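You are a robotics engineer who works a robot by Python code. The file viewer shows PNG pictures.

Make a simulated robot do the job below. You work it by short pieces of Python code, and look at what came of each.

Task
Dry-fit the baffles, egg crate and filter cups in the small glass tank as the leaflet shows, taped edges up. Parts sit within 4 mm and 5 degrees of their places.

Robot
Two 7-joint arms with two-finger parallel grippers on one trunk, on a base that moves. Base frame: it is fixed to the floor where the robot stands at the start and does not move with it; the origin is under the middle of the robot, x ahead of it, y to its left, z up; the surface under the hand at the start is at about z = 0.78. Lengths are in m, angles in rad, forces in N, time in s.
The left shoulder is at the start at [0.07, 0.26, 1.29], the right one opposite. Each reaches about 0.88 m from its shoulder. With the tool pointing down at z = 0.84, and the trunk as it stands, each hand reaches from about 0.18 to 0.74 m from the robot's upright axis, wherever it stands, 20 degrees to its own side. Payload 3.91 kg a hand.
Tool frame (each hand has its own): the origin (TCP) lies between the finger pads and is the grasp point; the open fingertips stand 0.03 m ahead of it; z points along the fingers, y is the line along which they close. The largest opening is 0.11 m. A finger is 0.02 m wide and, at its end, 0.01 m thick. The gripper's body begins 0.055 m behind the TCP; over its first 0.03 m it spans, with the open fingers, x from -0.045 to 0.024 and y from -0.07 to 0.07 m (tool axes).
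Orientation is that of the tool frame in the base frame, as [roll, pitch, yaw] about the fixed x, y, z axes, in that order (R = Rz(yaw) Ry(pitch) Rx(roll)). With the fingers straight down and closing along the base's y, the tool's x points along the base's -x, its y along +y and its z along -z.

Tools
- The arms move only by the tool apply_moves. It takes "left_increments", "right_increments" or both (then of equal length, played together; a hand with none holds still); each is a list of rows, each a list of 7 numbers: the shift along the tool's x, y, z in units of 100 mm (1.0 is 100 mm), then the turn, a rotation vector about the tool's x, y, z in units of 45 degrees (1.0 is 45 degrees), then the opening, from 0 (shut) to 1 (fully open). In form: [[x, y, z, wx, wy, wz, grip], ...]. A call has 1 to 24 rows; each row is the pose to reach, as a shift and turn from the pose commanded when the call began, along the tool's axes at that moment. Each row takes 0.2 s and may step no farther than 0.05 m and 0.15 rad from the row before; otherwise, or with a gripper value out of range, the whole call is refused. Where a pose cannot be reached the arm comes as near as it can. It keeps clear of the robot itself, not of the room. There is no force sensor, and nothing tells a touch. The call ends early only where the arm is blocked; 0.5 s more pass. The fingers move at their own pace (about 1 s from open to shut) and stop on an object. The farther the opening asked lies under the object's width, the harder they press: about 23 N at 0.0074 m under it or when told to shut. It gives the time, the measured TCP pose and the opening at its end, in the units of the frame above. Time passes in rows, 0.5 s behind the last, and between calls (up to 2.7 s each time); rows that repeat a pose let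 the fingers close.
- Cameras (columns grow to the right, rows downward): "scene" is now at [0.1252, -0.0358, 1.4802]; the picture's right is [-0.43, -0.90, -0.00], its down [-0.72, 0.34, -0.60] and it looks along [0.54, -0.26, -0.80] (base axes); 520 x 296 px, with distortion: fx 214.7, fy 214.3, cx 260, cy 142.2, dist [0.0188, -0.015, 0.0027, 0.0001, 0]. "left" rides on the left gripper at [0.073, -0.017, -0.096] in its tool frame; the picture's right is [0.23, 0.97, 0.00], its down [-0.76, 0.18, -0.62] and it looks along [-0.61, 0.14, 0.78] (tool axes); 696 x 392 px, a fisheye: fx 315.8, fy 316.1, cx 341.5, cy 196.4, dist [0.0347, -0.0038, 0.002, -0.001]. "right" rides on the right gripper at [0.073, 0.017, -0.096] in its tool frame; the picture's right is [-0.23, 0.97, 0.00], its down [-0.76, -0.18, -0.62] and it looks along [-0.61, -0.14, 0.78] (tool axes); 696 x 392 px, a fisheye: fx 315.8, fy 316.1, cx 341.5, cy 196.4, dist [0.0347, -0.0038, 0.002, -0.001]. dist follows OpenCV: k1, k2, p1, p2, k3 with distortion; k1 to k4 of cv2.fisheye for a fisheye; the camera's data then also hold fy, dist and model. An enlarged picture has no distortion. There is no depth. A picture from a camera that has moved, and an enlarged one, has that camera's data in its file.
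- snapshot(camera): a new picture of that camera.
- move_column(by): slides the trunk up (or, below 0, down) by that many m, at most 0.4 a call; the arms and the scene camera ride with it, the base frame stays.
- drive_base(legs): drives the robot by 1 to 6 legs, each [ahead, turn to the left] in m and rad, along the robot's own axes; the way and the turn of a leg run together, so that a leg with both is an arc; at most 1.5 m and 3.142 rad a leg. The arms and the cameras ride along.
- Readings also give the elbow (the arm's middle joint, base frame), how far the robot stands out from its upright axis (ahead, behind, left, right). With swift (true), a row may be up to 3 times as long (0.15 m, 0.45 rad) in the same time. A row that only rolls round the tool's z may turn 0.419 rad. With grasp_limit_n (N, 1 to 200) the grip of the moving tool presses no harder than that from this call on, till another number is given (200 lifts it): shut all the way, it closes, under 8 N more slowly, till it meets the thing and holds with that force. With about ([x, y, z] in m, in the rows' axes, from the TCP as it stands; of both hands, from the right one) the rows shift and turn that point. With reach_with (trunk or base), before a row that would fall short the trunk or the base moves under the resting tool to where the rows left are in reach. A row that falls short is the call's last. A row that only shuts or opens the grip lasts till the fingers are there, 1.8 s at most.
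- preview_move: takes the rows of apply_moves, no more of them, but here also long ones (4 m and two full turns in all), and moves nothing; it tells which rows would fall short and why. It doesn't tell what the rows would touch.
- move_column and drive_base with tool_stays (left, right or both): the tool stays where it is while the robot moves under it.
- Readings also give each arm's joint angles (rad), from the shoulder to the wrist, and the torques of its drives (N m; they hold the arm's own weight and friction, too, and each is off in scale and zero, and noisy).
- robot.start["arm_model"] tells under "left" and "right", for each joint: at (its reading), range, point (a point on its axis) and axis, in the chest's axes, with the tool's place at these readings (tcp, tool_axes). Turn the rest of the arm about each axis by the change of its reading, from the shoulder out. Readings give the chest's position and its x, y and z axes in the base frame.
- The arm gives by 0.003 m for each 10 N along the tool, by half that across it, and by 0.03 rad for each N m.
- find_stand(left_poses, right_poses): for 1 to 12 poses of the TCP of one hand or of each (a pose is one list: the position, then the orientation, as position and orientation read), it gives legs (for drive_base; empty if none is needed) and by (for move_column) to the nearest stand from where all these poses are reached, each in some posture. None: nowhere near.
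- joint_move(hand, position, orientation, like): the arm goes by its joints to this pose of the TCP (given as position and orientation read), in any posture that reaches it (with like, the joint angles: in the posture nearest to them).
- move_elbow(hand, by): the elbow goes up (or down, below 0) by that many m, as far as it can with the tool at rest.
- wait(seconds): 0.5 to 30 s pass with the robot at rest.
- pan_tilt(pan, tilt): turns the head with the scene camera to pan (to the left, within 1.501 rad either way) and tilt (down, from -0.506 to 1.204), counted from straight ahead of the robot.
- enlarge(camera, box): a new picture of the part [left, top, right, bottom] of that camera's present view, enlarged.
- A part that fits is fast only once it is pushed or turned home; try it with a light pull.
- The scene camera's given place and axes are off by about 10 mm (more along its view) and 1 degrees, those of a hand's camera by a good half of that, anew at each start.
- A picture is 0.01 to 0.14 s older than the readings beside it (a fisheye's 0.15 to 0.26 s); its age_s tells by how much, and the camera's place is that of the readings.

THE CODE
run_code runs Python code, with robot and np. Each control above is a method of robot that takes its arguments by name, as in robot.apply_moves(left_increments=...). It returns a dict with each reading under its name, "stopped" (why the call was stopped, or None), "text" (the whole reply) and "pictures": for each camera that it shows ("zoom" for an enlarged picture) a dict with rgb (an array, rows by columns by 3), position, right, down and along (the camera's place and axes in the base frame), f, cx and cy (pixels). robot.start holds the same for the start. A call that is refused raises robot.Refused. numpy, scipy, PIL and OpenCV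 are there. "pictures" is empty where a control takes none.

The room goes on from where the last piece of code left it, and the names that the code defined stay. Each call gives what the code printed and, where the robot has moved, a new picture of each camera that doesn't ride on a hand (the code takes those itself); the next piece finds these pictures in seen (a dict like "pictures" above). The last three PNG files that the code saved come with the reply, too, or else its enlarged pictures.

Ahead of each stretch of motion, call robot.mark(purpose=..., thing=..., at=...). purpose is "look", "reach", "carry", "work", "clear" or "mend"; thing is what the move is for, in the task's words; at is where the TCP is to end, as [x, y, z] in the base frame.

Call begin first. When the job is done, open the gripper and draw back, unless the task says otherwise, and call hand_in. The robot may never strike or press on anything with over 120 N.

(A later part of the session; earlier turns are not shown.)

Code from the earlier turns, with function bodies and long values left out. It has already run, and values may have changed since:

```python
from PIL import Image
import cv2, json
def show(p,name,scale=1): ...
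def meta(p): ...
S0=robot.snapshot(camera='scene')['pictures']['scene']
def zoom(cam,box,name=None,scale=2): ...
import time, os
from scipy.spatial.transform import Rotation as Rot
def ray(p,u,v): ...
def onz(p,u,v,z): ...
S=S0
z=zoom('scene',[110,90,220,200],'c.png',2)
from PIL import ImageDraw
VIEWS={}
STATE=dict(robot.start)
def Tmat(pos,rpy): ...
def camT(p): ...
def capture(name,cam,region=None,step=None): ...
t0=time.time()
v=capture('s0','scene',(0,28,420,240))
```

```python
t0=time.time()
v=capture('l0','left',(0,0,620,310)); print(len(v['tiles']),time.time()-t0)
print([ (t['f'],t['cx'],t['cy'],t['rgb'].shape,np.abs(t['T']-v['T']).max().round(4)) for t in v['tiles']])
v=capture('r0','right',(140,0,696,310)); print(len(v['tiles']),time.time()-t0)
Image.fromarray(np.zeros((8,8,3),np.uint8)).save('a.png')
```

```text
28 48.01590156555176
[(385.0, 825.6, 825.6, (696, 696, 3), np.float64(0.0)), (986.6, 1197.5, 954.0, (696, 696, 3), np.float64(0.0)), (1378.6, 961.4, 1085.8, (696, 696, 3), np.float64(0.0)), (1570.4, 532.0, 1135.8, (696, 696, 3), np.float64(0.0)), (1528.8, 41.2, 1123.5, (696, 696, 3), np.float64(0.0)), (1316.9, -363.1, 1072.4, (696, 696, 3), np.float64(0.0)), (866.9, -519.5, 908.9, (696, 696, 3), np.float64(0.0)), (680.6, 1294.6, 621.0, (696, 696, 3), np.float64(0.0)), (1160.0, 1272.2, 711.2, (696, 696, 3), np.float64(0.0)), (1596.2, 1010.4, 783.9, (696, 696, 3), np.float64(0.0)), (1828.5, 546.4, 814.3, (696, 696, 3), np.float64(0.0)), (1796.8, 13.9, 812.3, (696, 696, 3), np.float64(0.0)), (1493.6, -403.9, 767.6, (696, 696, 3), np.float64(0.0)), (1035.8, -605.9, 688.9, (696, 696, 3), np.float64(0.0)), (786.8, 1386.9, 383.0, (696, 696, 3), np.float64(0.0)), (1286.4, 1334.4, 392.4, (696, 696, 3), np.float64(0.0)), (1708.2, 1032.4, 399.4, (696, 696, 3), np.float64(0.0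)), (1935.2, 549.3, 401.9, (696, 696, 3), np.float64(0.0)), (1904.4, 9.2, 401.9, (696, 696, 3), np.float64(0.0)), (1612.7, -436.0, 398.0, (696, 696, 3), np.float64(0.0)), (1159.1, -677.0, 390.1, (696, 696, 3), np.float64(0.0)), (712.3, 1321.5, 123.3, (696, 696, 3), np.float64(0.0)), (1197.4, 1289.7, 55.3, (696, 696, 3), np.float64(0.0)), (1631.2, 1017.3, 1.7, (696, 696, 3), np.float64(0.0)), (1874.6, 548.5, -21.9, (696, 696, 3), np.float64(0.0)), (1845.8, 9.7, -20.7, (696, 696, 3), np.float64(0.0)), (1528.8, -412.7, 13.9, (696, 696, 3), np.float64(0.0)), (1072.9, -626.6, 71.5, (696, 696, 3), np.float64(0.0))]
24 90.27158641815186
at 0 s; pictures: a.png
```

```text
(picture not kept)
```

```python
def projfull(p,D):
    x,y,z=D[...,0],D[...,1],D[...,2]
    k=p['dist']
    if p['model']=='fisheye':
        r=np.hypot(x,y)+1e-12; th=np.arctan2(r,z); td=th*(1+k[0]*th**2+k[1]*th**4+k[2]*th**6+k[3]*th**8)
        return p['f']*td*x/r+p['cx'],p['fy']*td*y/r+p['cy']
    zz=np.maximum(z,1e-3);a=x/zz;b=y/zz;r2=np.minimum(a*a+b*b,3);g=1+k[0]*r2+k[1]*r2**2+k[4]*r2**3
    return p['f']*(a*g+2*k[2]*a*b+k[3]*(r2+2*a*a))+p['cx'],p['fy']*(b*g+k[2]*(r2+2*b*b)+2*k[3]*a*b)+p['cy']
def sample(v,D):
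    u,w=projfull(v['full'],D)
    out=cv2.remap(v['full']['rgb'],u.astype(np.float32),w.astype(np.float32),cv2.INTER_CUBIC).astype(np.float32)
    acc=np.zeros_like(out);ws=np.zeros(out.shape[:2],np.float32)
    z=np.maximum(D[...,2],1e-3);a=D[...,0]/z;b=D[...,1]/z
    for t in v['tiles']:
        H,W=t['rgb'].shape[:2]
        u=(a*t['f']+t['cx']).astype(np.float32);w=(b*t['f']+t['cy']).astype(np.float32)
        m=np.minimum(np.minimum(u-1,W-2-u),np.minimum(w-1,H-2-w))
        if m.max()<=0: continue
        wt=np.clip(m/30,0,1)*(t['f']/1000)**4
        acc+=cv2.remap(t['rgb'],np.clip(u,-5,W+5),np.clip(w,-5,H+5),cv2.INTER_CUBIC).astype(np.float32)*wt[...,None];ws+=wt
    m=ws>1e-6
    out[m]=acc[m]/ws[m][:,None]
    return np.clip(out,0,255).astype(np.uint8)
def pose(v): return v.get('Tc',v['T'])
VC={}
def virt(vname,target,f,size=(1400,900),up=(0.945,-0.328,0),key=None):
    v=VIEWS[vname];T=pose(v)
    z=np.array(target,float)-T[:3,3];z/=np.linalg.norm(z)
    x=np.cross(z,np.array(up,float));x/=np.linalg.norm(x);y=np.cross(z,x)
    Rv=T[:3,:3].T@np.array([x,y,z]).T
    W,H=size;uu,vv=np.meshgrid(np.arange(W),np.arange(H))
    D=np.stack([(uu-W/2)/f,(vv-H/2)/f,np.ones_like(uu,float)],-1)@Rv.T
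    c=dict(view=vname,R=Rv,f=f,cx=W/2,cy=H/2,img=sample(v,D))
    if key: VC[key]=c
    return c
def vray(c,u,w):
    d=c['R']@np.array([(u-c['cx'])/c['f'],(w-c['cy'])/c['f'],1.]);return d/np.linalg.norm(d)
def vproj(c,P):
    T=pose(VIEWS[c['view']]);d=((np.atleast_2d(P)-T[:3,3])@T[:3,:3])@c['R']
    return np.stack([d[:,0]/d[:,2]*c['f']+c['cx'],d[:,1]/d[:,2]*c['f']+c['cy']],-1)
def vonz(c,u,w,z):
    T=pose(VIEWS[c['view']]);d=T[:3,:3]@vray(c,u,w);return T[:3,3]+d*(z-T[2,3])/d[2]
def save(c,name,grid=True):
    im=Image.fromarray(c['img'] if isinstance(c,dict) else c);d=ImageDraw.Draw(im)
    if grid:
        for x in range(0,im.width,100): d.line([x,0,x,8],fill=(255,255,0));d.text((x+2,8),str(x),fill=(255,255,0))
        for y in range(0,im.height,100): d.line([0,y,8,y],fill=(255,255,0));d.text((10,y),str(y),fill=(255,255,0))
    im.save(name)
save(virt('s0',(0.62,0.18,0.92),1500,(1500,1000),key='s0tank'),'a.png')
save(virt('l0',(0.60,0.10,0.90),900,(1500,1100),key='l0tank'),'b.png')
save(virt('r0',(0.60,0.05,0.90),1800,(1500,1000),up=(0,0,1),key='r0tank'),'c.png')
```

```text
at 0 s; pictures: a.png, b.png, c.png
```

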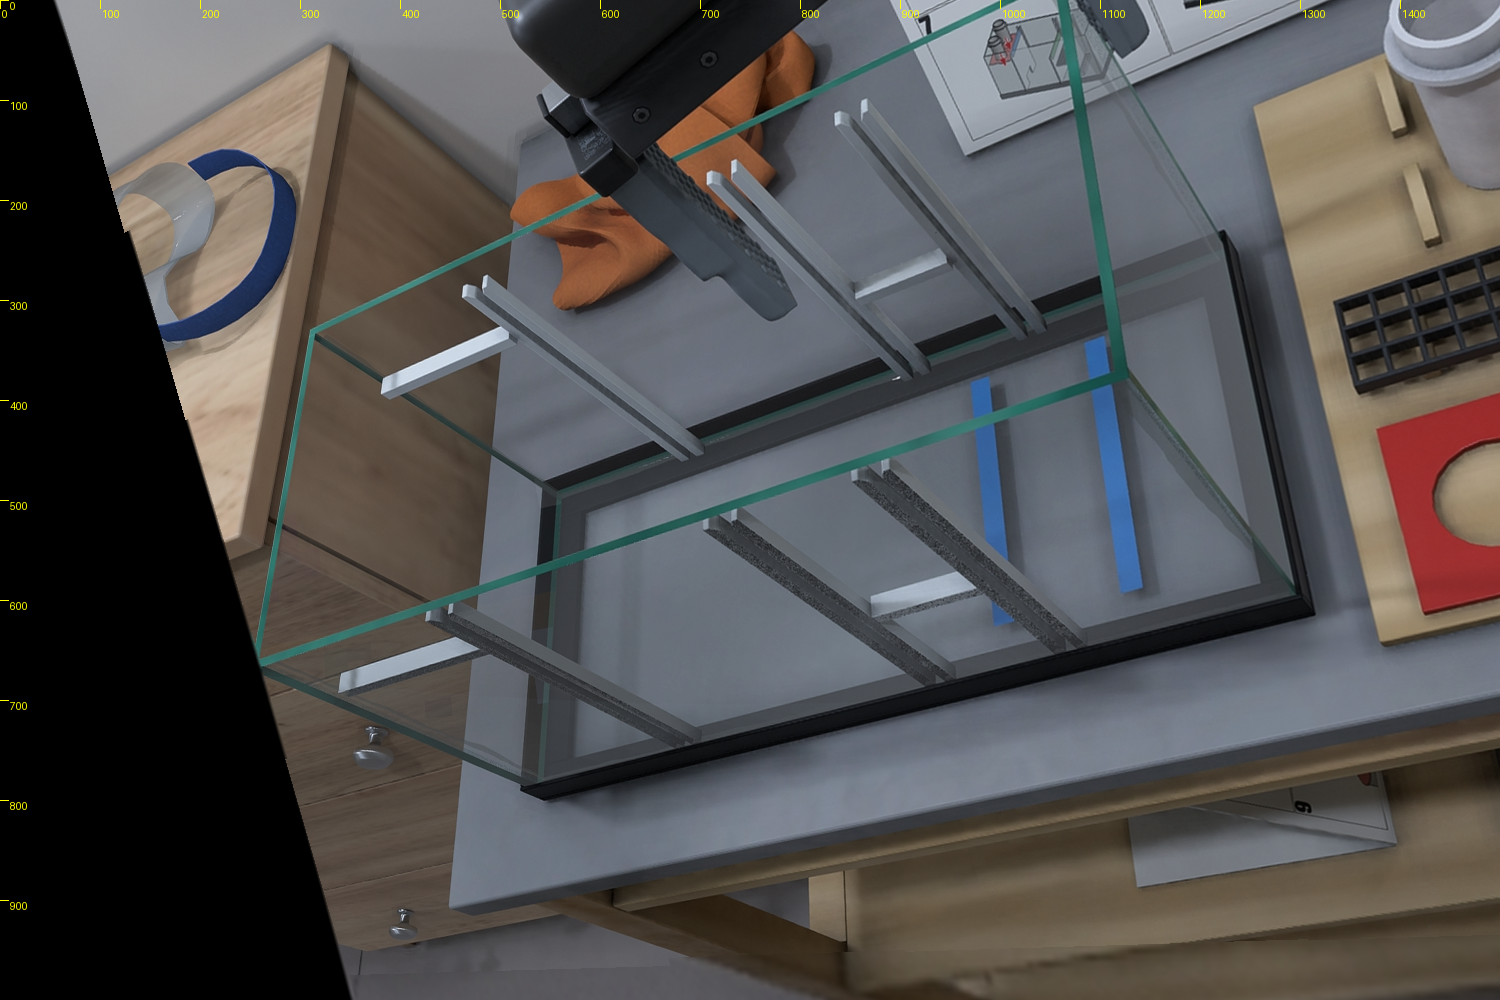

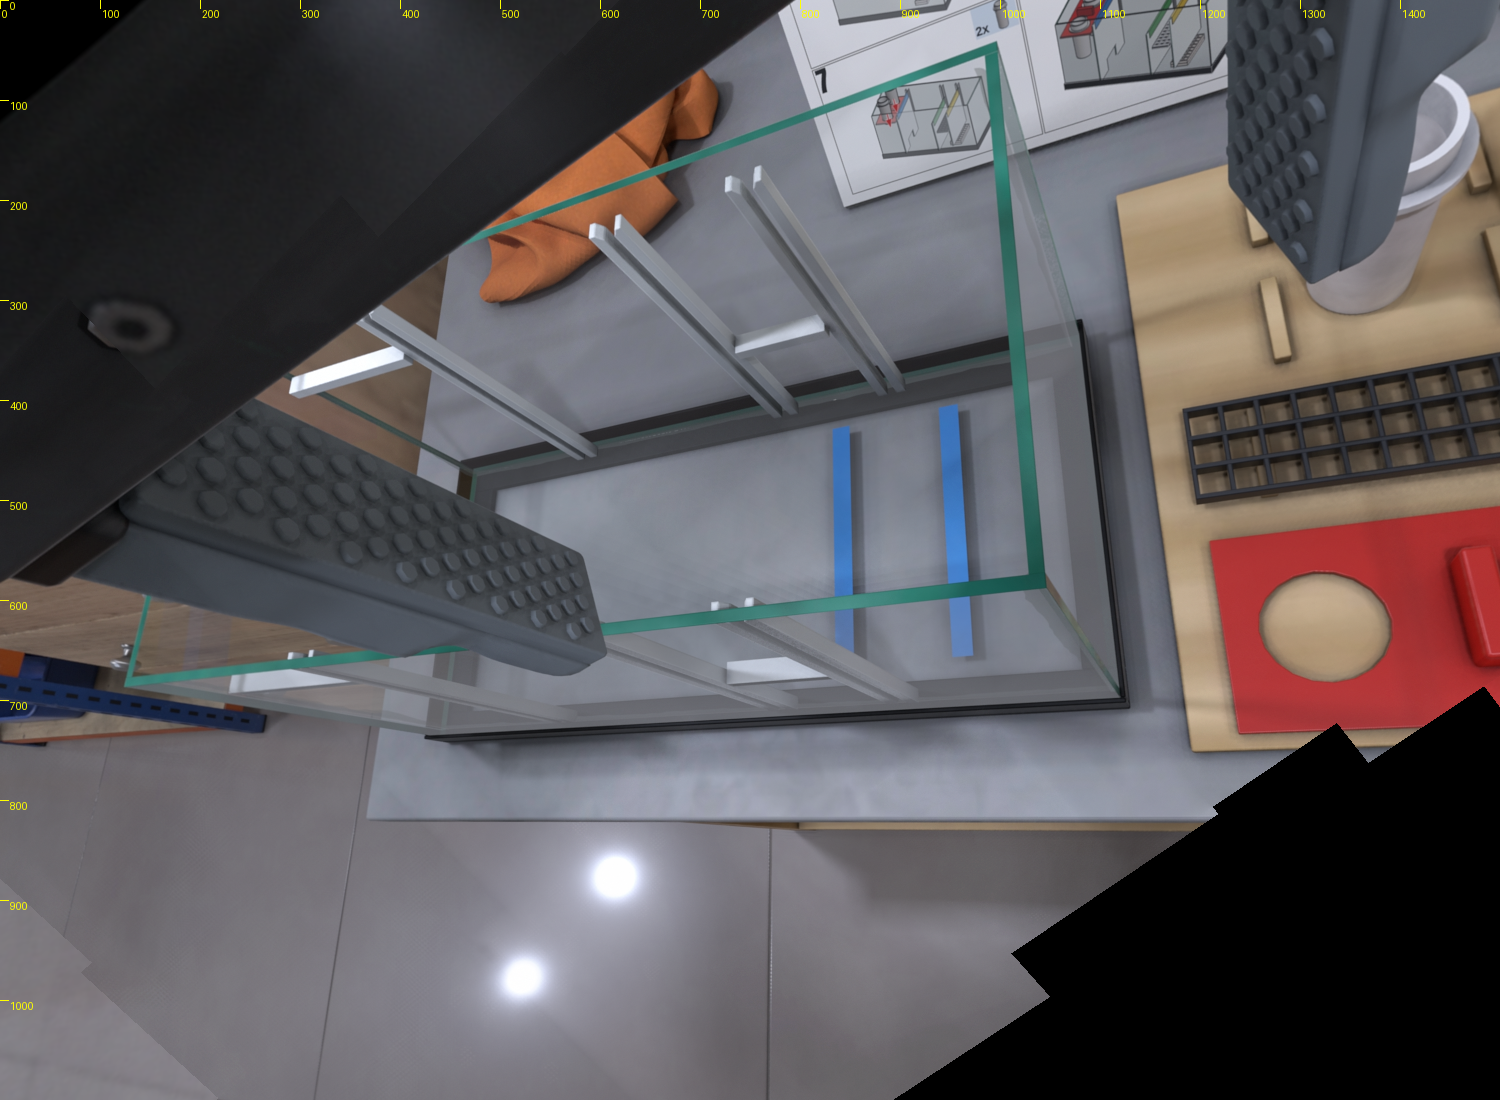

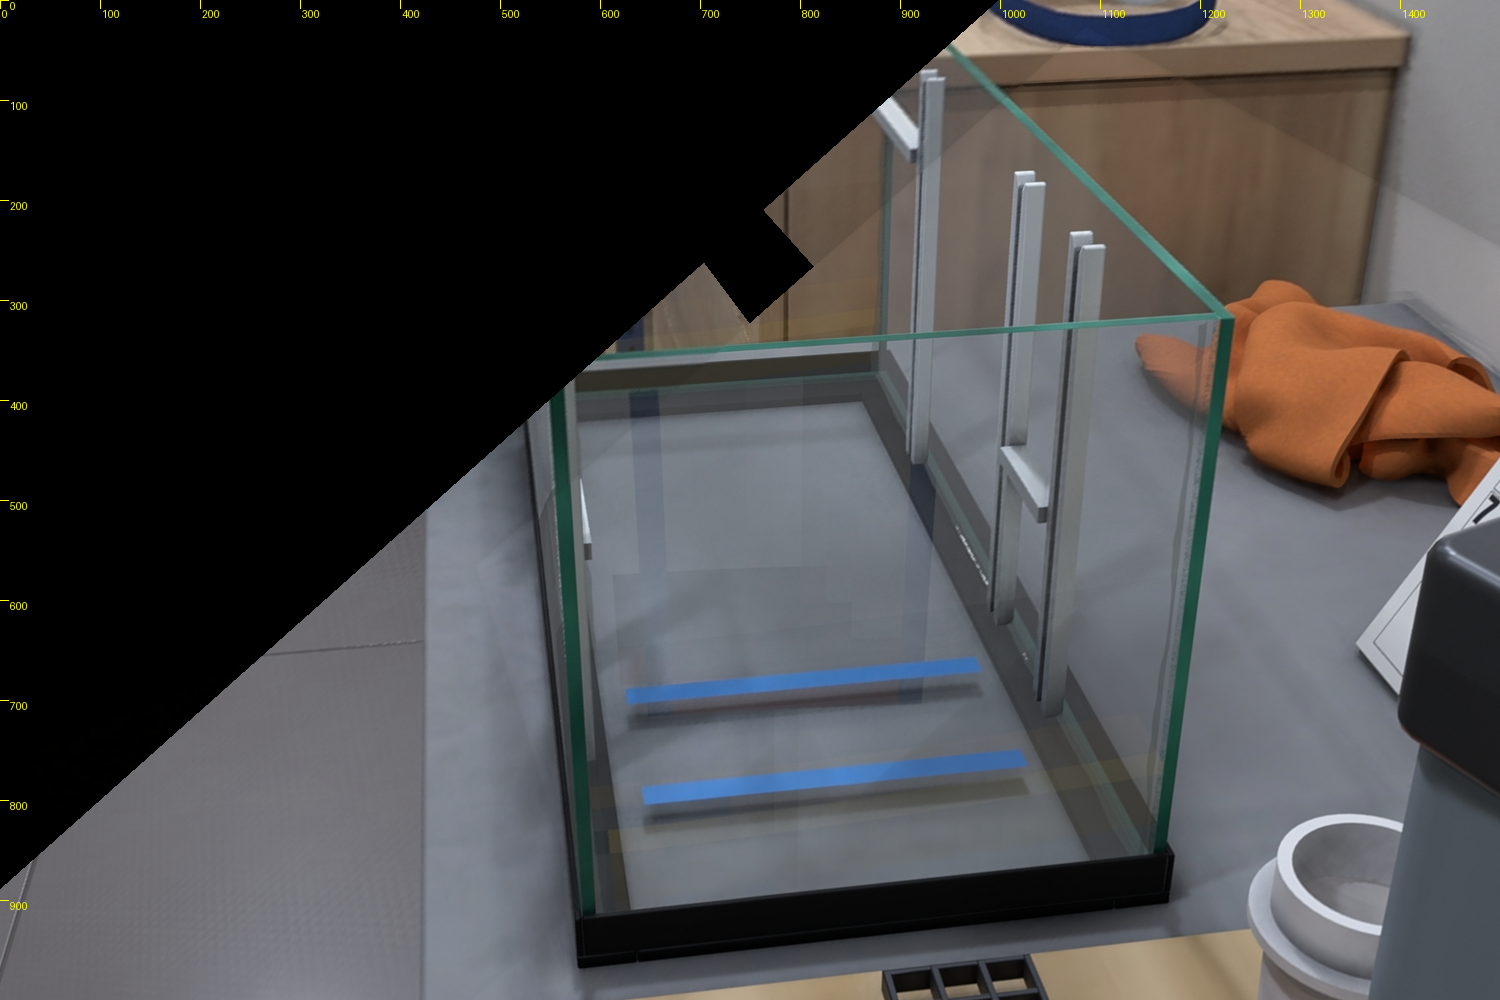

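```python
save(virt('s0',(0.50,-0.36,0.83),1700,(1500,1000),key='s0b'),'a.png')
save(virt('l0',(0.56,-0.27,0.85),1200,(1500,1100),key='l0b'),'b.png')
save(virt('r0',(0.50,-0.40,0.83),900,(1500,1100),key='r0b'),'c.png')
```

```text
at 0 s; pictures: a.png, b.png, c.png
```

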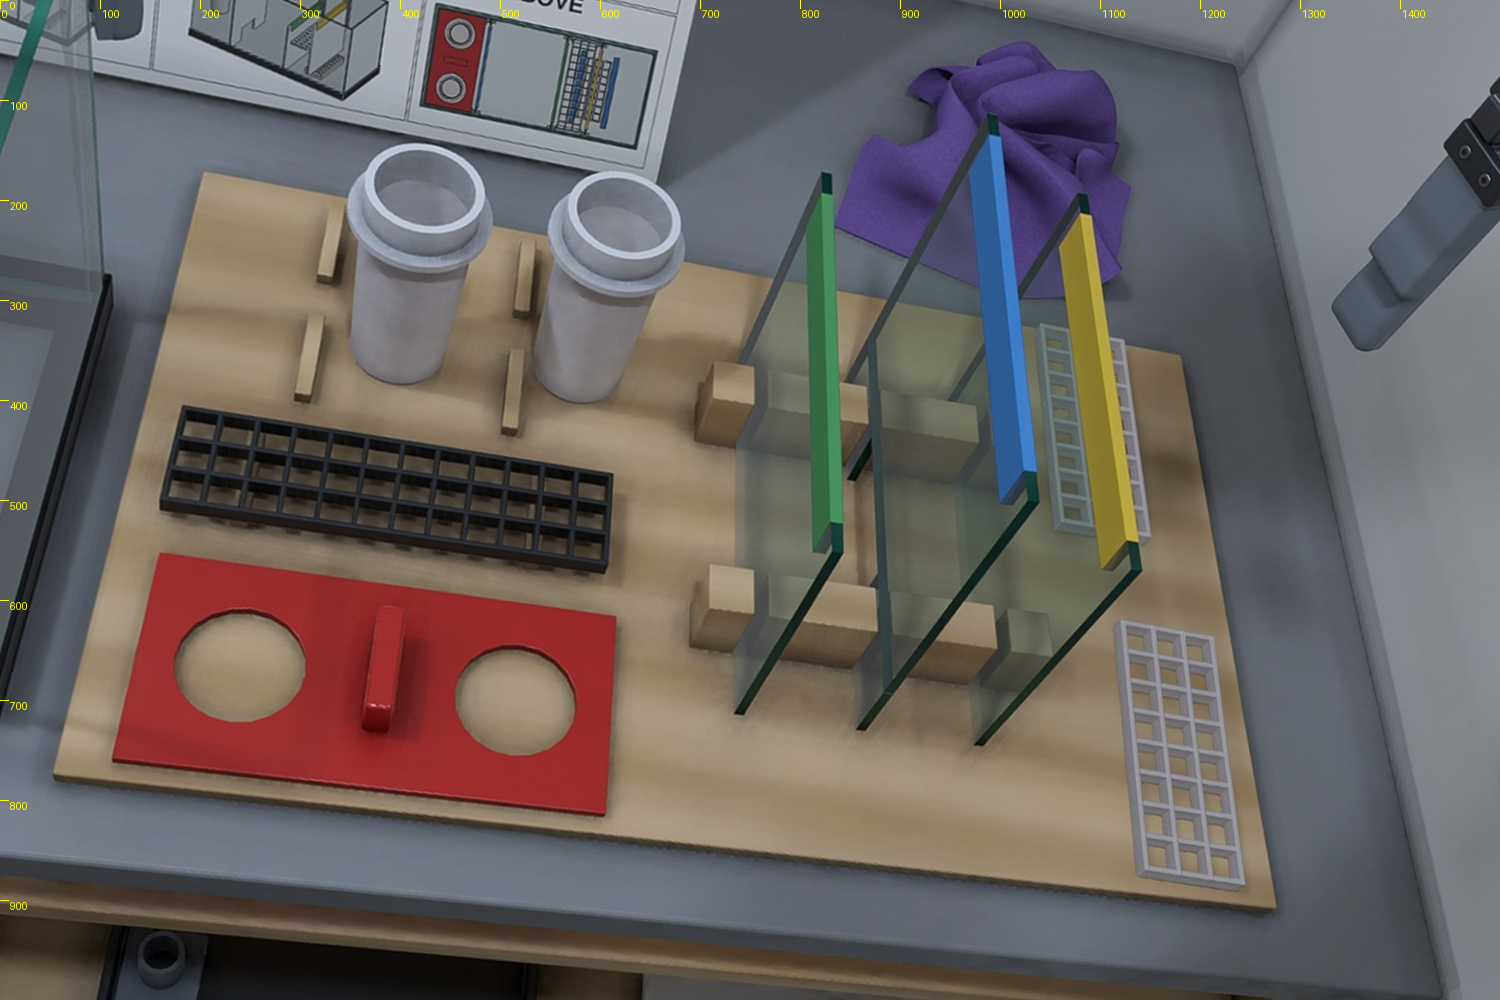

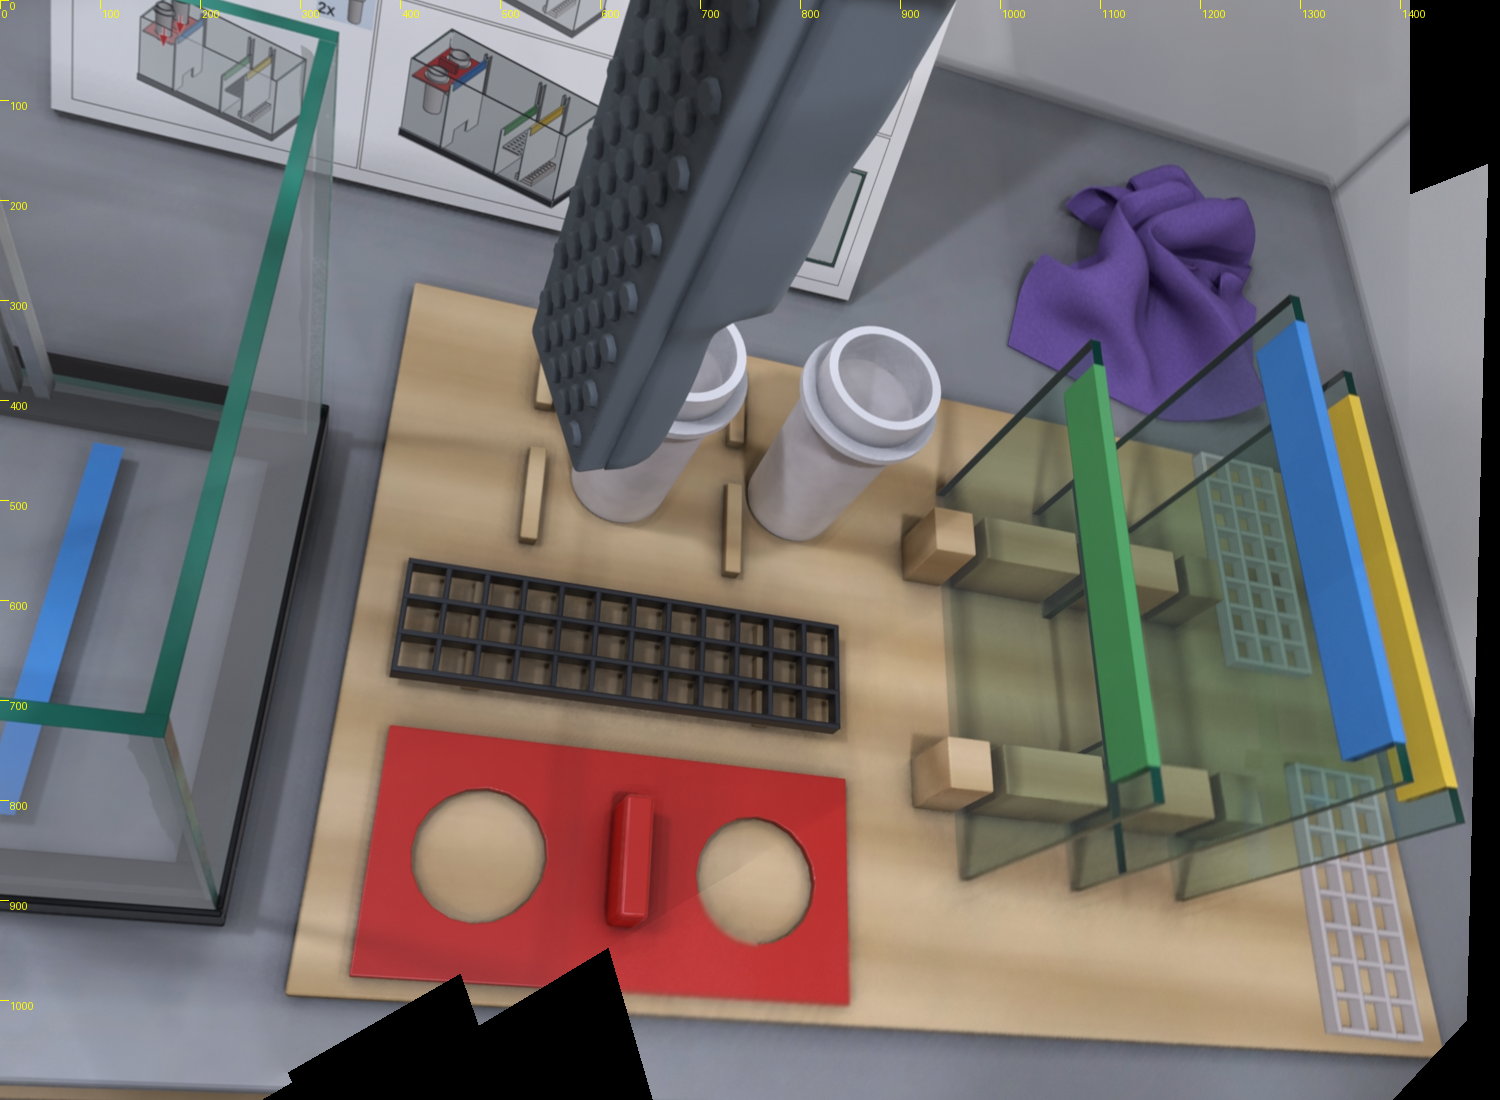

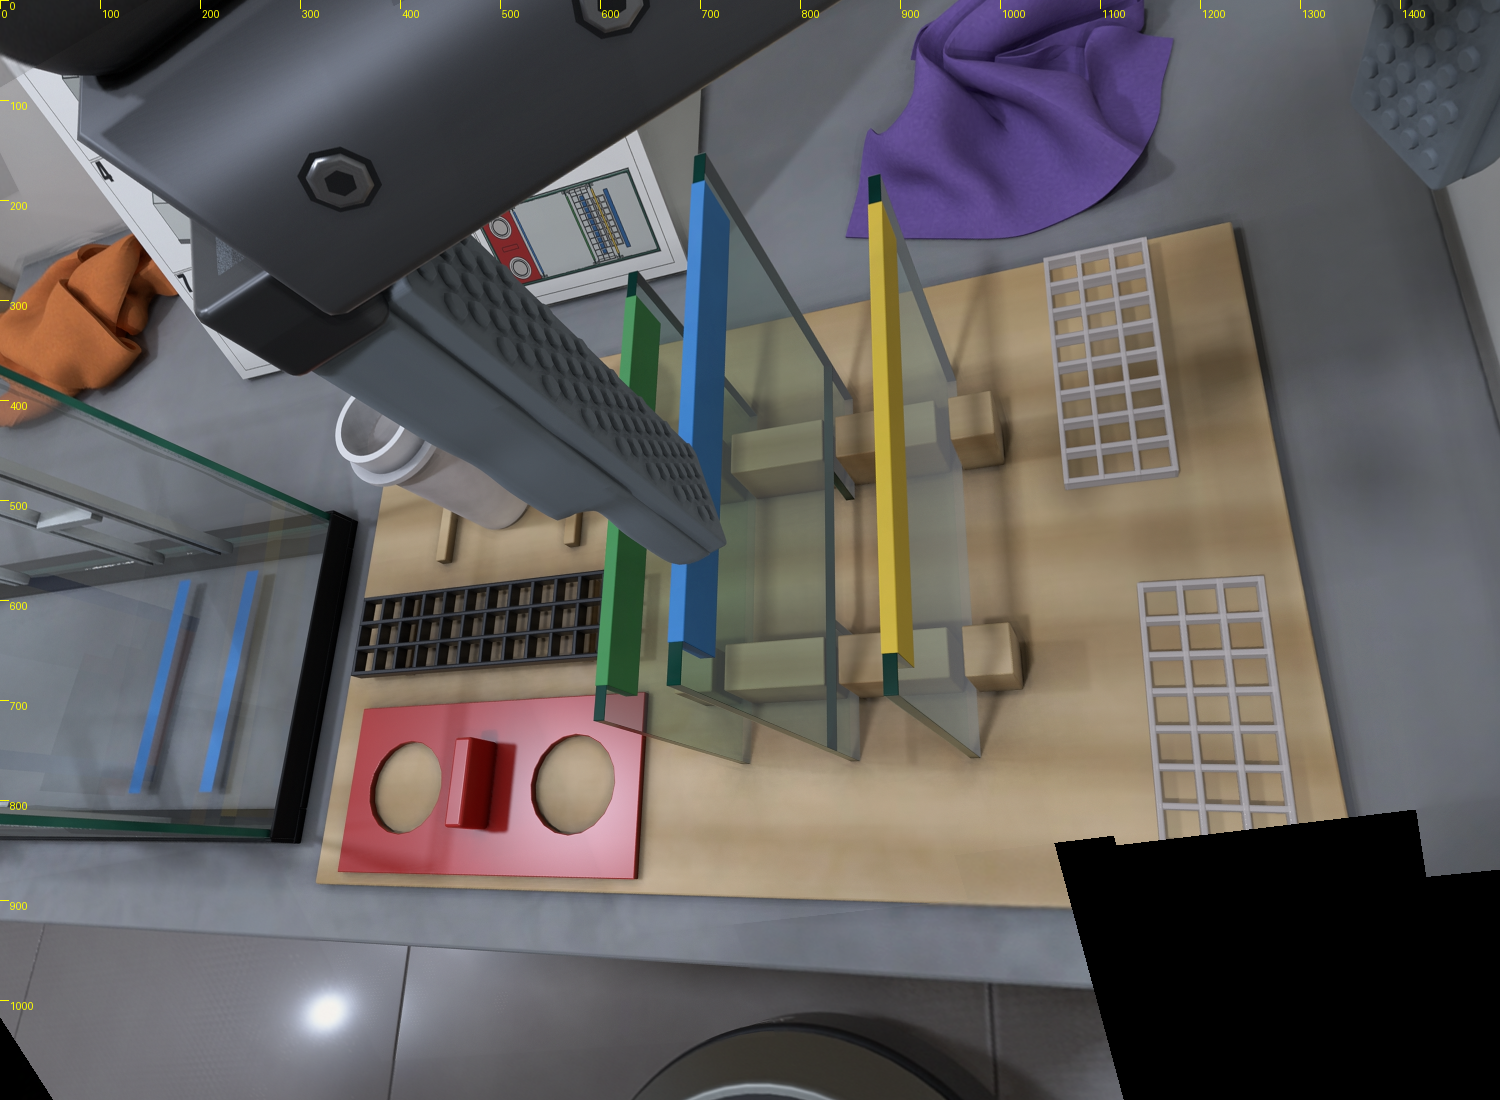

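```python
from scipy.optimize import least_squares
OBS={}
def add(key,**pts):
    c=VC[key]
    for n,(u,w) in pts.items(): OBS[(c['view'],n,key)]=(vray(c,u,w),c['f'])
add('s0tank',TBL=(312,329),TFL=(256,666),TFR=(1128,378),tRbl=(1084,342),tRbr=(1104,336),tRfl=(1122,593),tRfr=(1143,587),tLbl=(971,382),tLbr=(989,376),tLfl=(995,626),frBRt=(1226,230),frFRb=(1315,613),bBL=(1254,106),bFL=(1381,641),rBL=(1377,429),rFL=(1424,610),kBL=(1333,301),kFL=(1351,384),leafBL=(967,154))
add('l0tank',TBR=(997,42),TFR=(1046,586),TFL=(124,686),tRbl=(939,407),tRbr=(957,404),tRfl=(952,657),tRfr=(973,655),tLbl=(833,429),tLbr=(850,426),frBRt=(1083,320),frFRb=(1130,708),bBL=(1116,197),bFL=(1192,750),rBL=(1210,541),rFL=(1239,733),kBL=(1183,409),kFL=(1195,497),leafBL=(845,207))
add('r0tank',TBR=(1235,317),tRbl=(1021,749),tRbr=(1028,766),tRfl=(641,787),tRfr=(644,805),tLbl=(976,657),tLbr=(982,670),tLfl=(625,689),frBRt=(1174,853),frFRb=(578,967),leafBL=(1356,643))
add('s0b',bBL=(203,171),bFL=(53,773),bFR=(1277,906),bBR=(1181,356),rBL=(160,552),rBR=(616,617),rFL=(112,758),rFR=(605,812),kBL=(182,405),kBR=(613,474),kFL=(160,499),kFR=(608,563),gB=(827,173.5),gF=(837.5,552.5),blB=(993,115),blF=(1033.5,502.5),yB=(1083,194),yF=(1136,570.5),gFb=(739,713.5),blFb=(861,729.5),yFb=(979,744.5),w1BL=(1120,620),w1BR=(1214,636),w1FL=(1143,872),w1FR=(1245,883),w2BL=(1041,323),w2BR=(1125,339))
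add('l0b',bBL=(415,283),bFL=(286,993),bFR=(1443,1056),rBL=(389,726),rBR=(845,779),rFL=(350,975),rFR=(850,1004),kBL=(409,558),kBR=(839,626),kFL=(390,673),kFR=(840,722),gB=(1095,341.5),gF=(1158.5,802),blB=(1294.5,296.5),blF=(1408,781),yB=(1347,372.5),yF=(1459.5,822),w1FR=(1423,1040),w1FL=(1338,1033),TBR=(338,35),TFR=(164,737),gFb=(964,880),blFb=(1075,890),yFb=(1180,900))
add('r0b',bFL=(316,882),bBR=(1231,222),rBL=(364,709),rBR=(644,692),rFL=(338,871),rFR=(634,878),kBL=(365,598),kFL=(352,675),gB=(633,272),gF=(599,720.5),blB=(700,154),blF=(674,685.5),yB=(874,176),yF=(891,695),w2BL=(1043,258),w2BR=(1146,237),w2FL=(1063,483),w2FR=(1179,470),w1BL=(1138,582),w1BR=(1264,575),gFb=(747,764),blFb=(855,761),yFb=(976,757))
def dT(x):
    T=np.eye(4);T[:3,:3]=Rot.from_rotvec(x[3:6]).as_matrix();T[:3,3]=x[:3];return T
def tri(rays):
    A=np.zeros((3,3));b=np.zeros(3)
    for o,d in rays:
        M=np.eye(3)-np.outer(d,d);A+=M;b+=M@o
    return np.linalg.solve(A+1e-9*np.eye(3),b)
PLANES=[['bBL','bFL','bFR','bBR','gFb','blFb','yFb'],['rBL','rBR','rFL','rFR'],['kBL','kBR','kFL','kFR'],['TBL','TBR','TFL','TFR'],['tRbl','tRbr','tRfl','tRfr','tLbl','tLbr','tLfl'],['w1BL','w1BR','w1FL','w1FR','w2BL','w2BR','w2FL','w2FR'],['gB','gF'],['blB','blF'],['yB','yF']]
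PT={};MOUNT={c:np.zeros(6) for c in('scene','left','right')}
def BA(verbose=True):
    vs=sorted({k[0] for k in OBS});ns=sorted({k[1] for k in OBS})
    for n in ns:
        if n not in PT:
            rs=[(pose(VIEWS[k[0]])[:3,3],pose(VIEWS[k[0]])[:3,:3]@o[0]) for k,o in OBS.items() if k[1]==n]
            if len({k[0] for k in OBS if k[1]==n})>1: PT[n]=tri(rs)
            else: PT[n]=rs[0][0]+rs[0][1]*0.6
    cams=['scene','left','right']
    x0=np.concatenate([MOUNT[c] for c in cams]+[VIEWS[v].get('dv',np.zeros(6)) for v in vs]+[PT[n] for n in ns])
    keys=list(OBS);vi=np.array([vs.index(k[0]) for k in keys]);ni=np.array([ns.index(k[1]) for k in keys])
    D=np.array([OBS[k][0] for k in keys]);F=np.array([min(OBS[k][1],1800) for k in keys])
    E1=np.cross(D,[0,1,0.01]);E1/=np.linalg.norm(E1,axis=1)[:,None];E2=np.cross(D,E1)
    def un(x):
        M={c:x[6*i:6*i+6] for i,c in enumerate(cams)};dv=x[18:18+6*len(vs)].reshape(-1,6);P=x[18+6*len(vs):].reshape(-1,3)
        Ts=np.array([VIEWS[v]['T']@dT(dv[i])@dT(M[VIEWS[v]['cam']]) for i,v in enumerate(vs)])
        return M,dv,P,Ts
    def res(x):
        M,dv,P,Ts=un(x)
        d=np.einsum('nij,ni->nj',Ts[vi,:3,:3],P[ni]-Ts[vi,:3,3]);d/=np.linalg.norm(d,axis=1)[:,None]
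        r=[(d*E1).sum(1)*F/1.2,(d*E2).sum(1)*F/1.2]
        r.append(M['scene']/np.array([.005,.005,.009,.01,.01,.01]))
        for c in('left','right'): r.append(M[c]/np.array([.003,.003,.005,.006,.006,.006]))
        r.append((dv/np.array([.0006]*3+[.0015]*3)).ravel())
        for pl in PLANES:
            z=np.array([P[ns.index(n),2] for n in pl if n in ns])
            if len(z): r.append((z-z.mean())/0.0003)
        return np.concatenate(r)
    s=least_squares(res,x0,loss='soft_l1',f_scale=2,x_scale=0.001)
    M,dv,P,Ts=un(s.x)
    for c in cams: MOUNT[c]=M[c].copy()
    for i,v in enumerate(vs): VIEWS[v]['Tc']=Ts[i];VIEWS[v]['dv']=dv[i].copy()
    for i,n in enumerate(ns): PT[n]=P[i].copy()
    r=res(s.x);e=np.hypot(r[:len(keys)],r[len(keys):2*len(keys)])*1.2
    if verbose:
        print('rms px',np.sqrt((e**2).mean()).round(2),[(keys[i][1:],e[i].round(1)) for i in np.argsort(-e)[:8]])
        for c in cams: print(c,(MOUNT[c][:3]*1000).round(1),np.degrees(MOUNT[c][3:]).round(2))
BA()
d=PT['TBL']-PT['TBR']+PT['TFL']-PT['TFR'];ang=np.arctan2(d[1],d[0])-np.pi/2;print(np.degrees(ang))
Rz=lambda a:Rot.from_euler('z',a).as_matrix()
for n in sorted(PT): print(n,PT[n].round(4),(Rz(-ang)@PT[n]).round(4))
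```

```text
rms px 0.77 [(('kFL', 'l0b'), np.float64(3.3)), (('kFL', 's0tank'), np.float64(2.9)), (('kFR', 's0b'), np.float64(2.2)), (('TFL', 'l0tank'), np.float64(2.1)), (('kFR', 'l0b'), np.float64(1.7)), (('kFL', 'l0tank'), np.float64(1.5)), (('frBRt', 'r0tank'), np.float64(1.3)), (('bFL', 'r0b'), np.float64(1.3))]
scene [  6.5 -10.3   1.6] [-0.72  0.43  0.82]
left [ 2.3 -0.2  6.9] [-0.05 -0.01 -0.05]
right [-0.1 -1.2 -4. ] [ 0.25  0.4  -0.07]
-20.26986695580588
TBL [0.8497 0.347  1.0211] [0.6769 0.6199 1.0211]
TBR [ 0.6828 -0.1049  1.021 ] [0.6768 0.1381 1.021 ]
TFL [0.6427 0.4214 1.0211] [0.4569 0.6179 1.0211]
TFR [ 0.4764 -0.029   1.021 ] [0.4569 0.1378 1.021 ]
bBL [ 0.7591 -0.1646  0.7896] [0.7691 0.1085 0.7896]
bBR [ 0.5655 -0.6906  0.7896] [ 0.7698 -0.4519  0.7896]
bFL [ 0.4406 -0.048   0.7895] [0.4299 0.1076 0.7895]
bFR [ 0.248  -0.574   0.7896] [ 0.4315 -0.4525  0.7896]
blB [ 0.5765 -0.4718  0.9948] [ 0.7043 -0.2429  0.9948]
blF [ 0.3815 -0.4001  0.9947] [ 0.4965 -0.2431  0.9947]
blFb [ 0.3819 -0.4002  0.7897] [ 0.4969 -0.2431  0.7897]
frBRt [ 0.6832 -0.1088  0.8054] [0.6786 0.1347 0.8054]
frFRb [ 0.4726 -0.0307  0.7819] [0.4539 0.1349 0.7819]
gB [ 0.5973 -0.4151  0.9395] [ 0.7041 -0.1825  0.9395]
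gF [ 0.4025 -0.3435  0.9395] [ 0.4966 -0.1828  0.9395]
gFb [ 0.4026 -0.3438  0.7896] [ 0.4968 -0.1831  0.7896]
kBL [ 0.603  -0.127   0.8056] [0.6096 0.0898 0.8056]
kBR [ 0.5324 -0.318   0.8057] [ 0.6096 -0.1139  0.8057]
kFL [ 0.5541 -0.1086  0.8056] [0.5574 0.09   0.8056]
kFR [ 0.4857 -0.3009  0.8056] [ 0.5599 -0.114   0.8056]
leafBL [ 0.8758 -0.0158  0.7869] [0.827  0.2886 0.7869]
rBL [ 0.5335 -0.1052  0.794 ] [0.5369 0.0861 0.794 ]
rBR [ 0.462  -0.2996  0.7941] [ 0.5372 -0.121   0.7941]
rFL [ 0.44  -0.071  0.794] [0.4373 0.0858 0.794 ]
rFR [ 0.3689 -0.2657  0.7941] [ 0.4381 -0.1215  0.7941]
tLbl [0.7104 0.0558 0.7916] [0.647  0.2985 0.7916]
tLbr [0.7061 0.045  0.7917] [0.6468 0.2868 0.7917]
tLfl [0.5594 0.1112 0.7916] [0.4863 0.2981 0.7916]
tRbl [ 0.6857 -0.0118  0.7916] [0.6474 0.2265 0.7916]
tRbr [ 0.6812 -0.0228  0.7916] [0.6469 0.2146 0.7916]
tRfl [0.5344 0.0434 0.7916] [0.4863 0.2259 0.7916]
tRfr [0.5305 0.0322 0.7916] [0.4864 0.214  0.7916]
w1BL [ 0.4063 -0.5598  0.7981] [ 0.5751 -0.3843  0.7981]
w1BR [ 0.3865 -0.6086  0.7982] [ 0.5734 -0.4371  0.7982]
w1FL [ 0.2795 -0.5069  0.7982] [ 0.4378 -0.3787  0.7982]
w1FR [ 0.2609 -0.5567  0.7982] [ 0.4376 -0.4319  0.7982]
w2BL [ 0.5951 -0.6012  0.7982] [ 0.7665 -0.3578  0.7982]
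w2BR [ 0.5764 -0.6504  0.7982] [ 0.7661 -0.4105  0.7982]
w2FL [ 0.4682 -0.5524  0.7982] [ 0.6306 -0.356   0.7982]
w2FR [ 0.4489 -0.6019  0.7982] [ 0.6296 -0.4091  0.7982]
yB [ 0.5555 -0.5279  0.9597] [ 0.704  -0.3028  0.9597]
yF [ 0.361  -0.4564  0.9596] [ 0.4968 -0.3031  0.9596]
yFb [ 0.3612 -0.4569  0.7897] [ 0.4972 -0.3035  0.7897]
at 0 s; pictures: none, as the robot has not moved
```

```python
ANG=ang
def W(p): return np.asarray(p,float)@Rz(ANG).T      # table -> base
def Tb(p): return np.asarray(p,float)@Rz(ANG)       # base -> table
def multi(items,name,cols=2):
    ims=[]
    for c in items:
        im=Image.fromarray(c['img'] if isinstance(c,dict) else c);d=ImageDraw.Draw(im)
        for x in range(0,im.width,50): d.line([x,0,x,6],fill=(255,255,0));d.text((x+2,6),str(x),fill=(255,255,0)) if x%100==0 else None
        for y in range(0,im.height,50): d.line([0,y,6,y],fill=(255,255,0));d.text((8,y),str(y),fill=(255,255,0)) if y%100==0 else None
        ims.append(im)
    w,h=ims[0].size;rows=(len(ims)+cols-1)//cols
    o=Image.new('RGB',(w*cols,h*rows))
    for i,im in enumerate(ims): o.paste(im,((i%cols)*w,(i//cols)*h))
    o.save(name)
save(virt('l0',W((0.667,0.29,0.99)),4500,(1500,900),up=(0,0,1),key='l0rail'),'a.png')
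save(virt('r0',W((0.667,0.29,0.93)),5000,(1000,1200),up=(0,0,1),key='r0rail'),'b.png')
save(virt('s0',W((0.667,0.29,0.99)),6000,(1500,900),up=(0,0,1),key='s0rail'),'c.png')
```

```text
at 0 s; pictures: a.png, b.png, c.png
```

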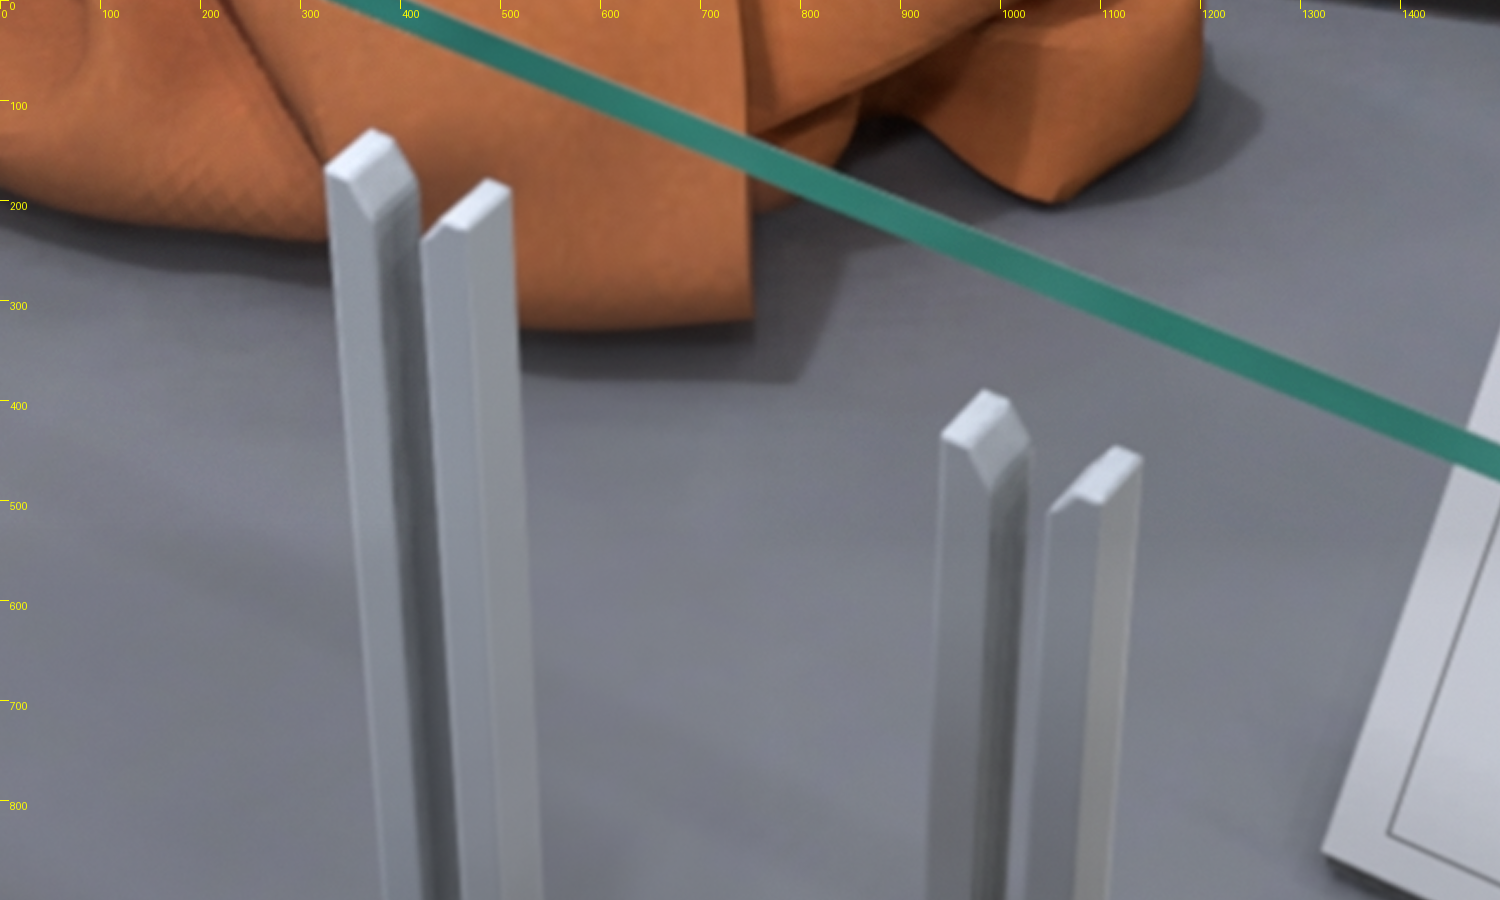

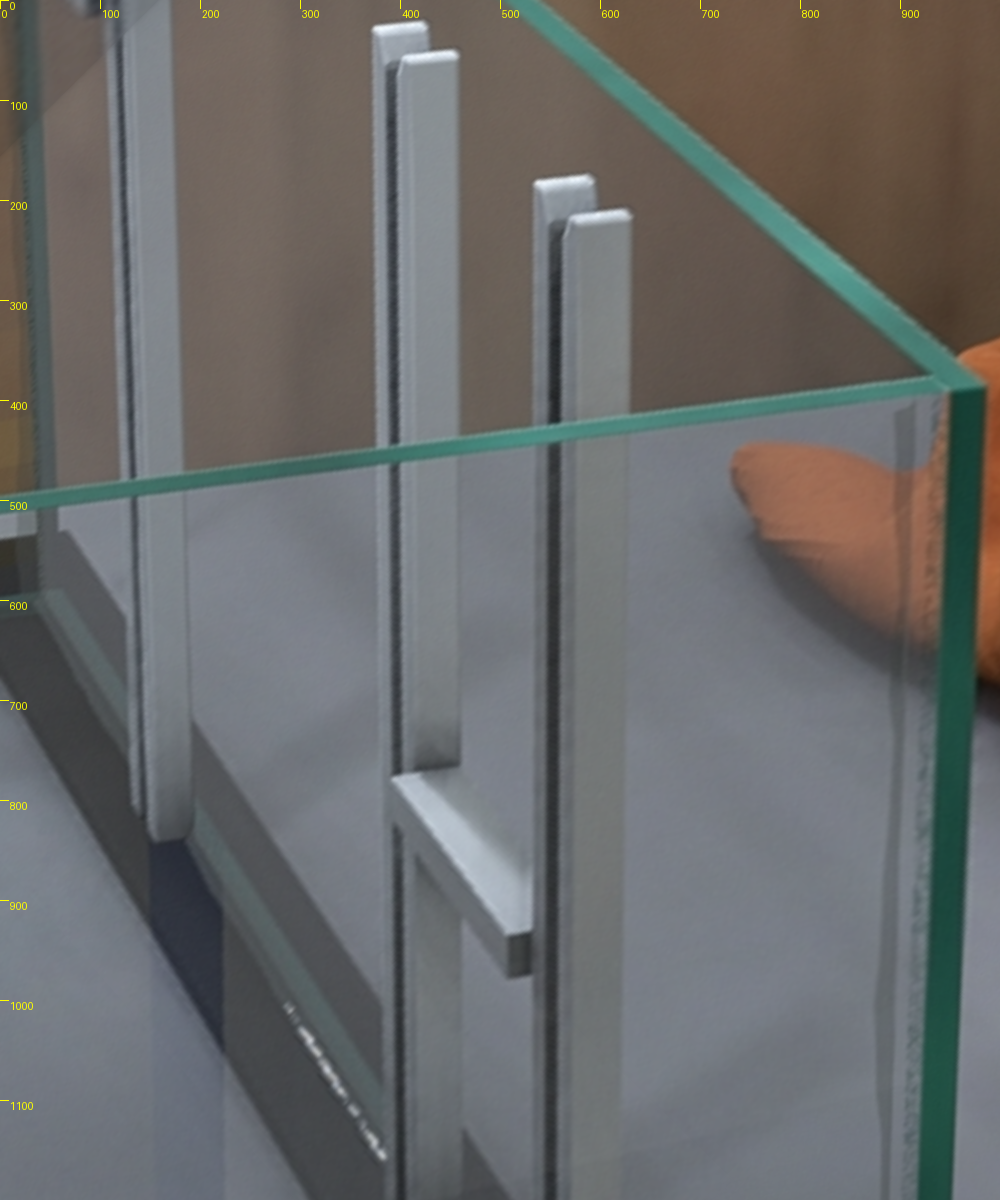

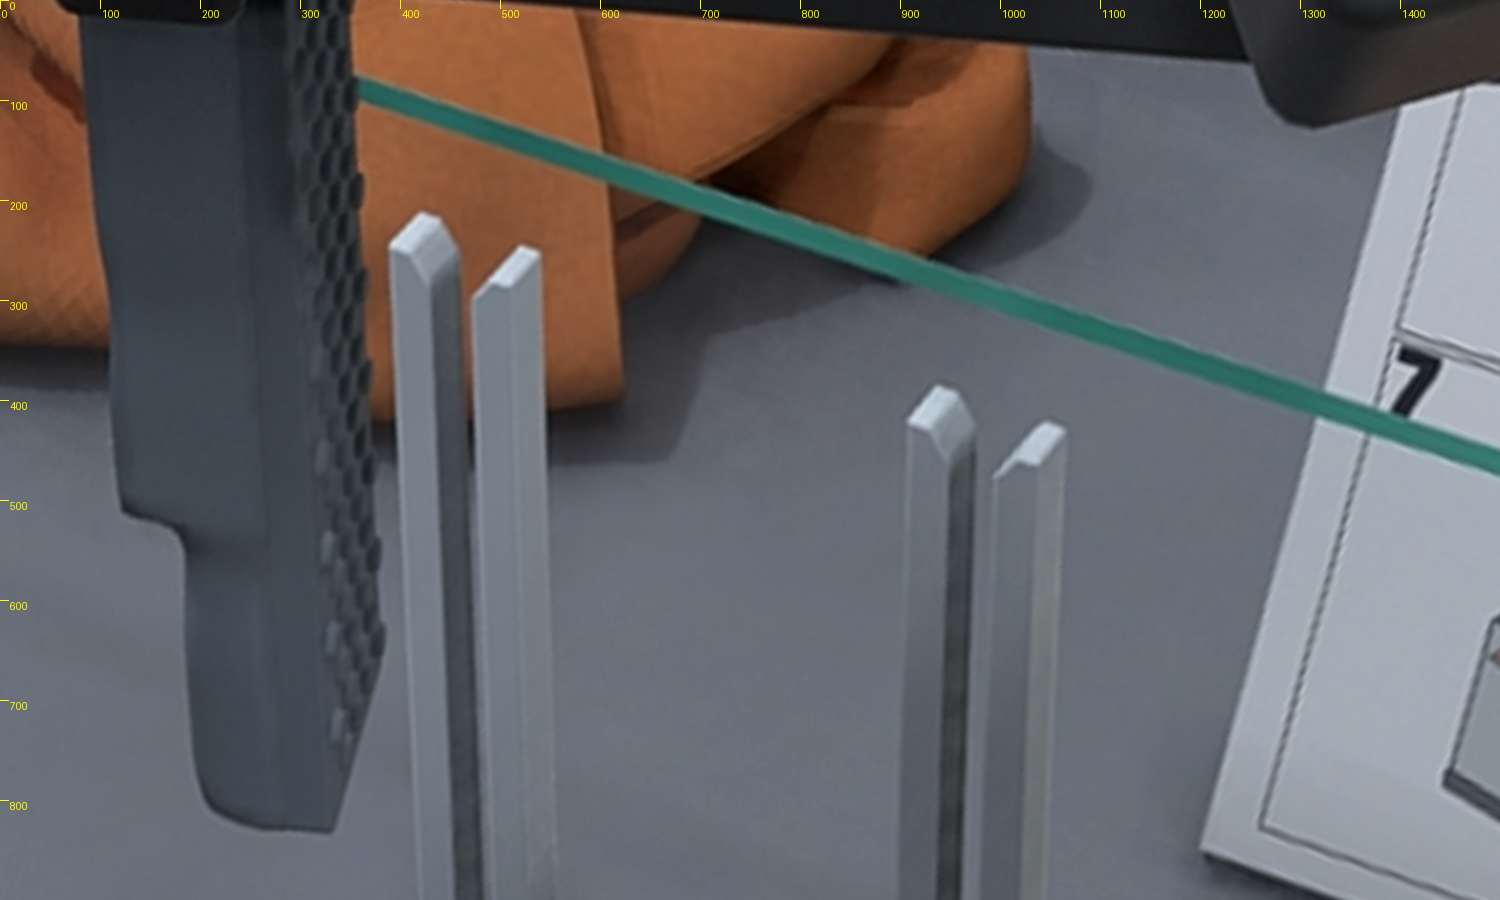

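```python
add('l0rail',yLa=(941,436),yLb=(985,390),yRa=(1100,503),yRb=(1143,458),gLa=(325,172),gLb=(372,128),gRa=(465,232),gRb=(511,188))
add('s0rail',yLa=(907,422),yLb=(938,385),yRa=(1037,467),yRb=(1067,430),gLa=(389,246),gLb=(422,212),gRa=(509,288),gRb=(542,253))
add('r0rail',yLa=(533,181),yLb=(590,175),yRa=(575,221),yRb=(633,215),gLa=(372,27),gLb=(424,21),gRa=(406,60),gRb=(459,55))
BA()
for n in ['yLa','yLb','yRa','yRb','gLa','gLb','gRa','gRb','TBR','TBL','TFR','TFL']: print(n,Tb(PT[n]).round(4))
def ortho(vname,origin,ex,ey,size,ppm):
    # origin (table frame) = picture's top left
    v=VIEWS[vname];T=pose(v);Wd,H=size
    uu,vv=np.meshgrid(np.arange(Wd),np.arange(H))
    P=np.array(origin)+uu[...,None]/ppm*np.array(ex,float)+vv[...,None]/ppm*np.array(ey,float)
    D=(W(P)-T[:3,3])@T[:3,:3]
    return sample(v,D)
def orthoX(vname,X,Y0,Y1,Z0,Z1,ppm,tick=0.01):
    img=ortho(vname,(X,Y1,Z1),(0,-1,0),(0,0,-1),(int((Y1-Y0)*ppm),int((Z1-Z0)*ppm)),ppm)
    im=Image.fromarray(img);d=ImageDraw.Draw(im)
    for y in np.arange(np.ceil(Y0/tick)*tick,Y1,tick):
        u=(Y1-y)*ppm;d.line([u,0,u,8],fill=(255,255,0));d.text((u-8,9),'%d'%round(y*1000),fill=(255,255,0))
    for z in np.arange(np.ceil(Z0/tick)*tick,Z1,tick):
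        u=(Z1-z)*ppm;d.line([0,u,8,u],fill=(255,255,0));d.text((10,u-5),'%d'%round(z*1000),fill=(255,255,0))
    return im
def orthoZ(vname,Z,X0,X1,Y0,Y1,ppm,tick=0.01):
    img=ortho(vname,(X1,Y1,Z),(0,-1,0),(-1,0,0),(int((Y1-Y0)*ppm),int((X1-X0)*ppm)),ppm)
    im=Image.fromarray(img);d=ImageDraw.Draw(im)
    for y in np.arange(np.ceil(Y0/tick)*tick,Y1,tick):
        u=(Y1-y)*ppm;d.line([u,0,u,8],fill=(255,255,0));d.text((u-8,9),'%d'%round(y*1000),fill=(255,255,0))
    for z in np.arange(np.ceil(X0/tick)*tick,X1,tick):
        u=(X1-z)*ppm;d.line([0,u,8,u],fill=(255,255,0));d.text((10,u-5),'%d'%round(z*1000),fill=(255,255,0))
    return im
Xr=np.mean([Tb(PT[n])[0] for n in ['yLa','yRa','gLa','gRa']])
orthoX('s0',Xr,0.13,0.63,0.78,1.03,3000).save('a.png')
orthoX('l0',Xr,0.23,0.36,0.94,1.01,10000).save('b.png')
orthoX('s0',Xr,0.47,0.62,0.93,1.01,10000).save('c.png')
```

```text
rms px 0.72 [(('kFL', 'l0b'), np.float64(3.3)), (('kFL', 's0tank'), np.float64(2.9)), (('TFL', 'l0tank'), np.float64(2.2)), (('kFR', 's0b'), np.float64(2.2)), (('kFR', 'l0b'), np.float64(1.8)), (('kFL', 'l0tank'), np.float64(1.5)), (('TBR', 'l0b'), np.float64(1.4)), (('frBRt', 'r0tank'), np.float64(1.4))]
scene [  6.3 -10.2   1.9] [-0.7   0.45  0.82]
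left [ 2.4 -0.4  6.9] [-0.06 -0.04 -0.08]
right [-0.1 -1.  -4.1] [ 0.26  0.39 -0.07]
yLa [0.6638 0.2652 1.0064]
yLb [0.6724 0.2653 1.0063]
yRa [0.6637 0.247  1.0066]
yRb [0.6721 0.247  1.0064]
gLa [0.6637 0.3416 1.0063]
gLb [0.6723 0.3418 1.0064]
gRa [0.6634 0.323  1.0067]
gRb [0.672  0.3233 1.0066]
TBR [0.6769 0.138  1.0211]
TBL [0.6767 0.619  1.0212]
TFR [0.4569 0.1377 1.0212]
TFL [0.4569 0.617  1.0213]
at 0 s; pictures: a.png, b.png, c.png
```

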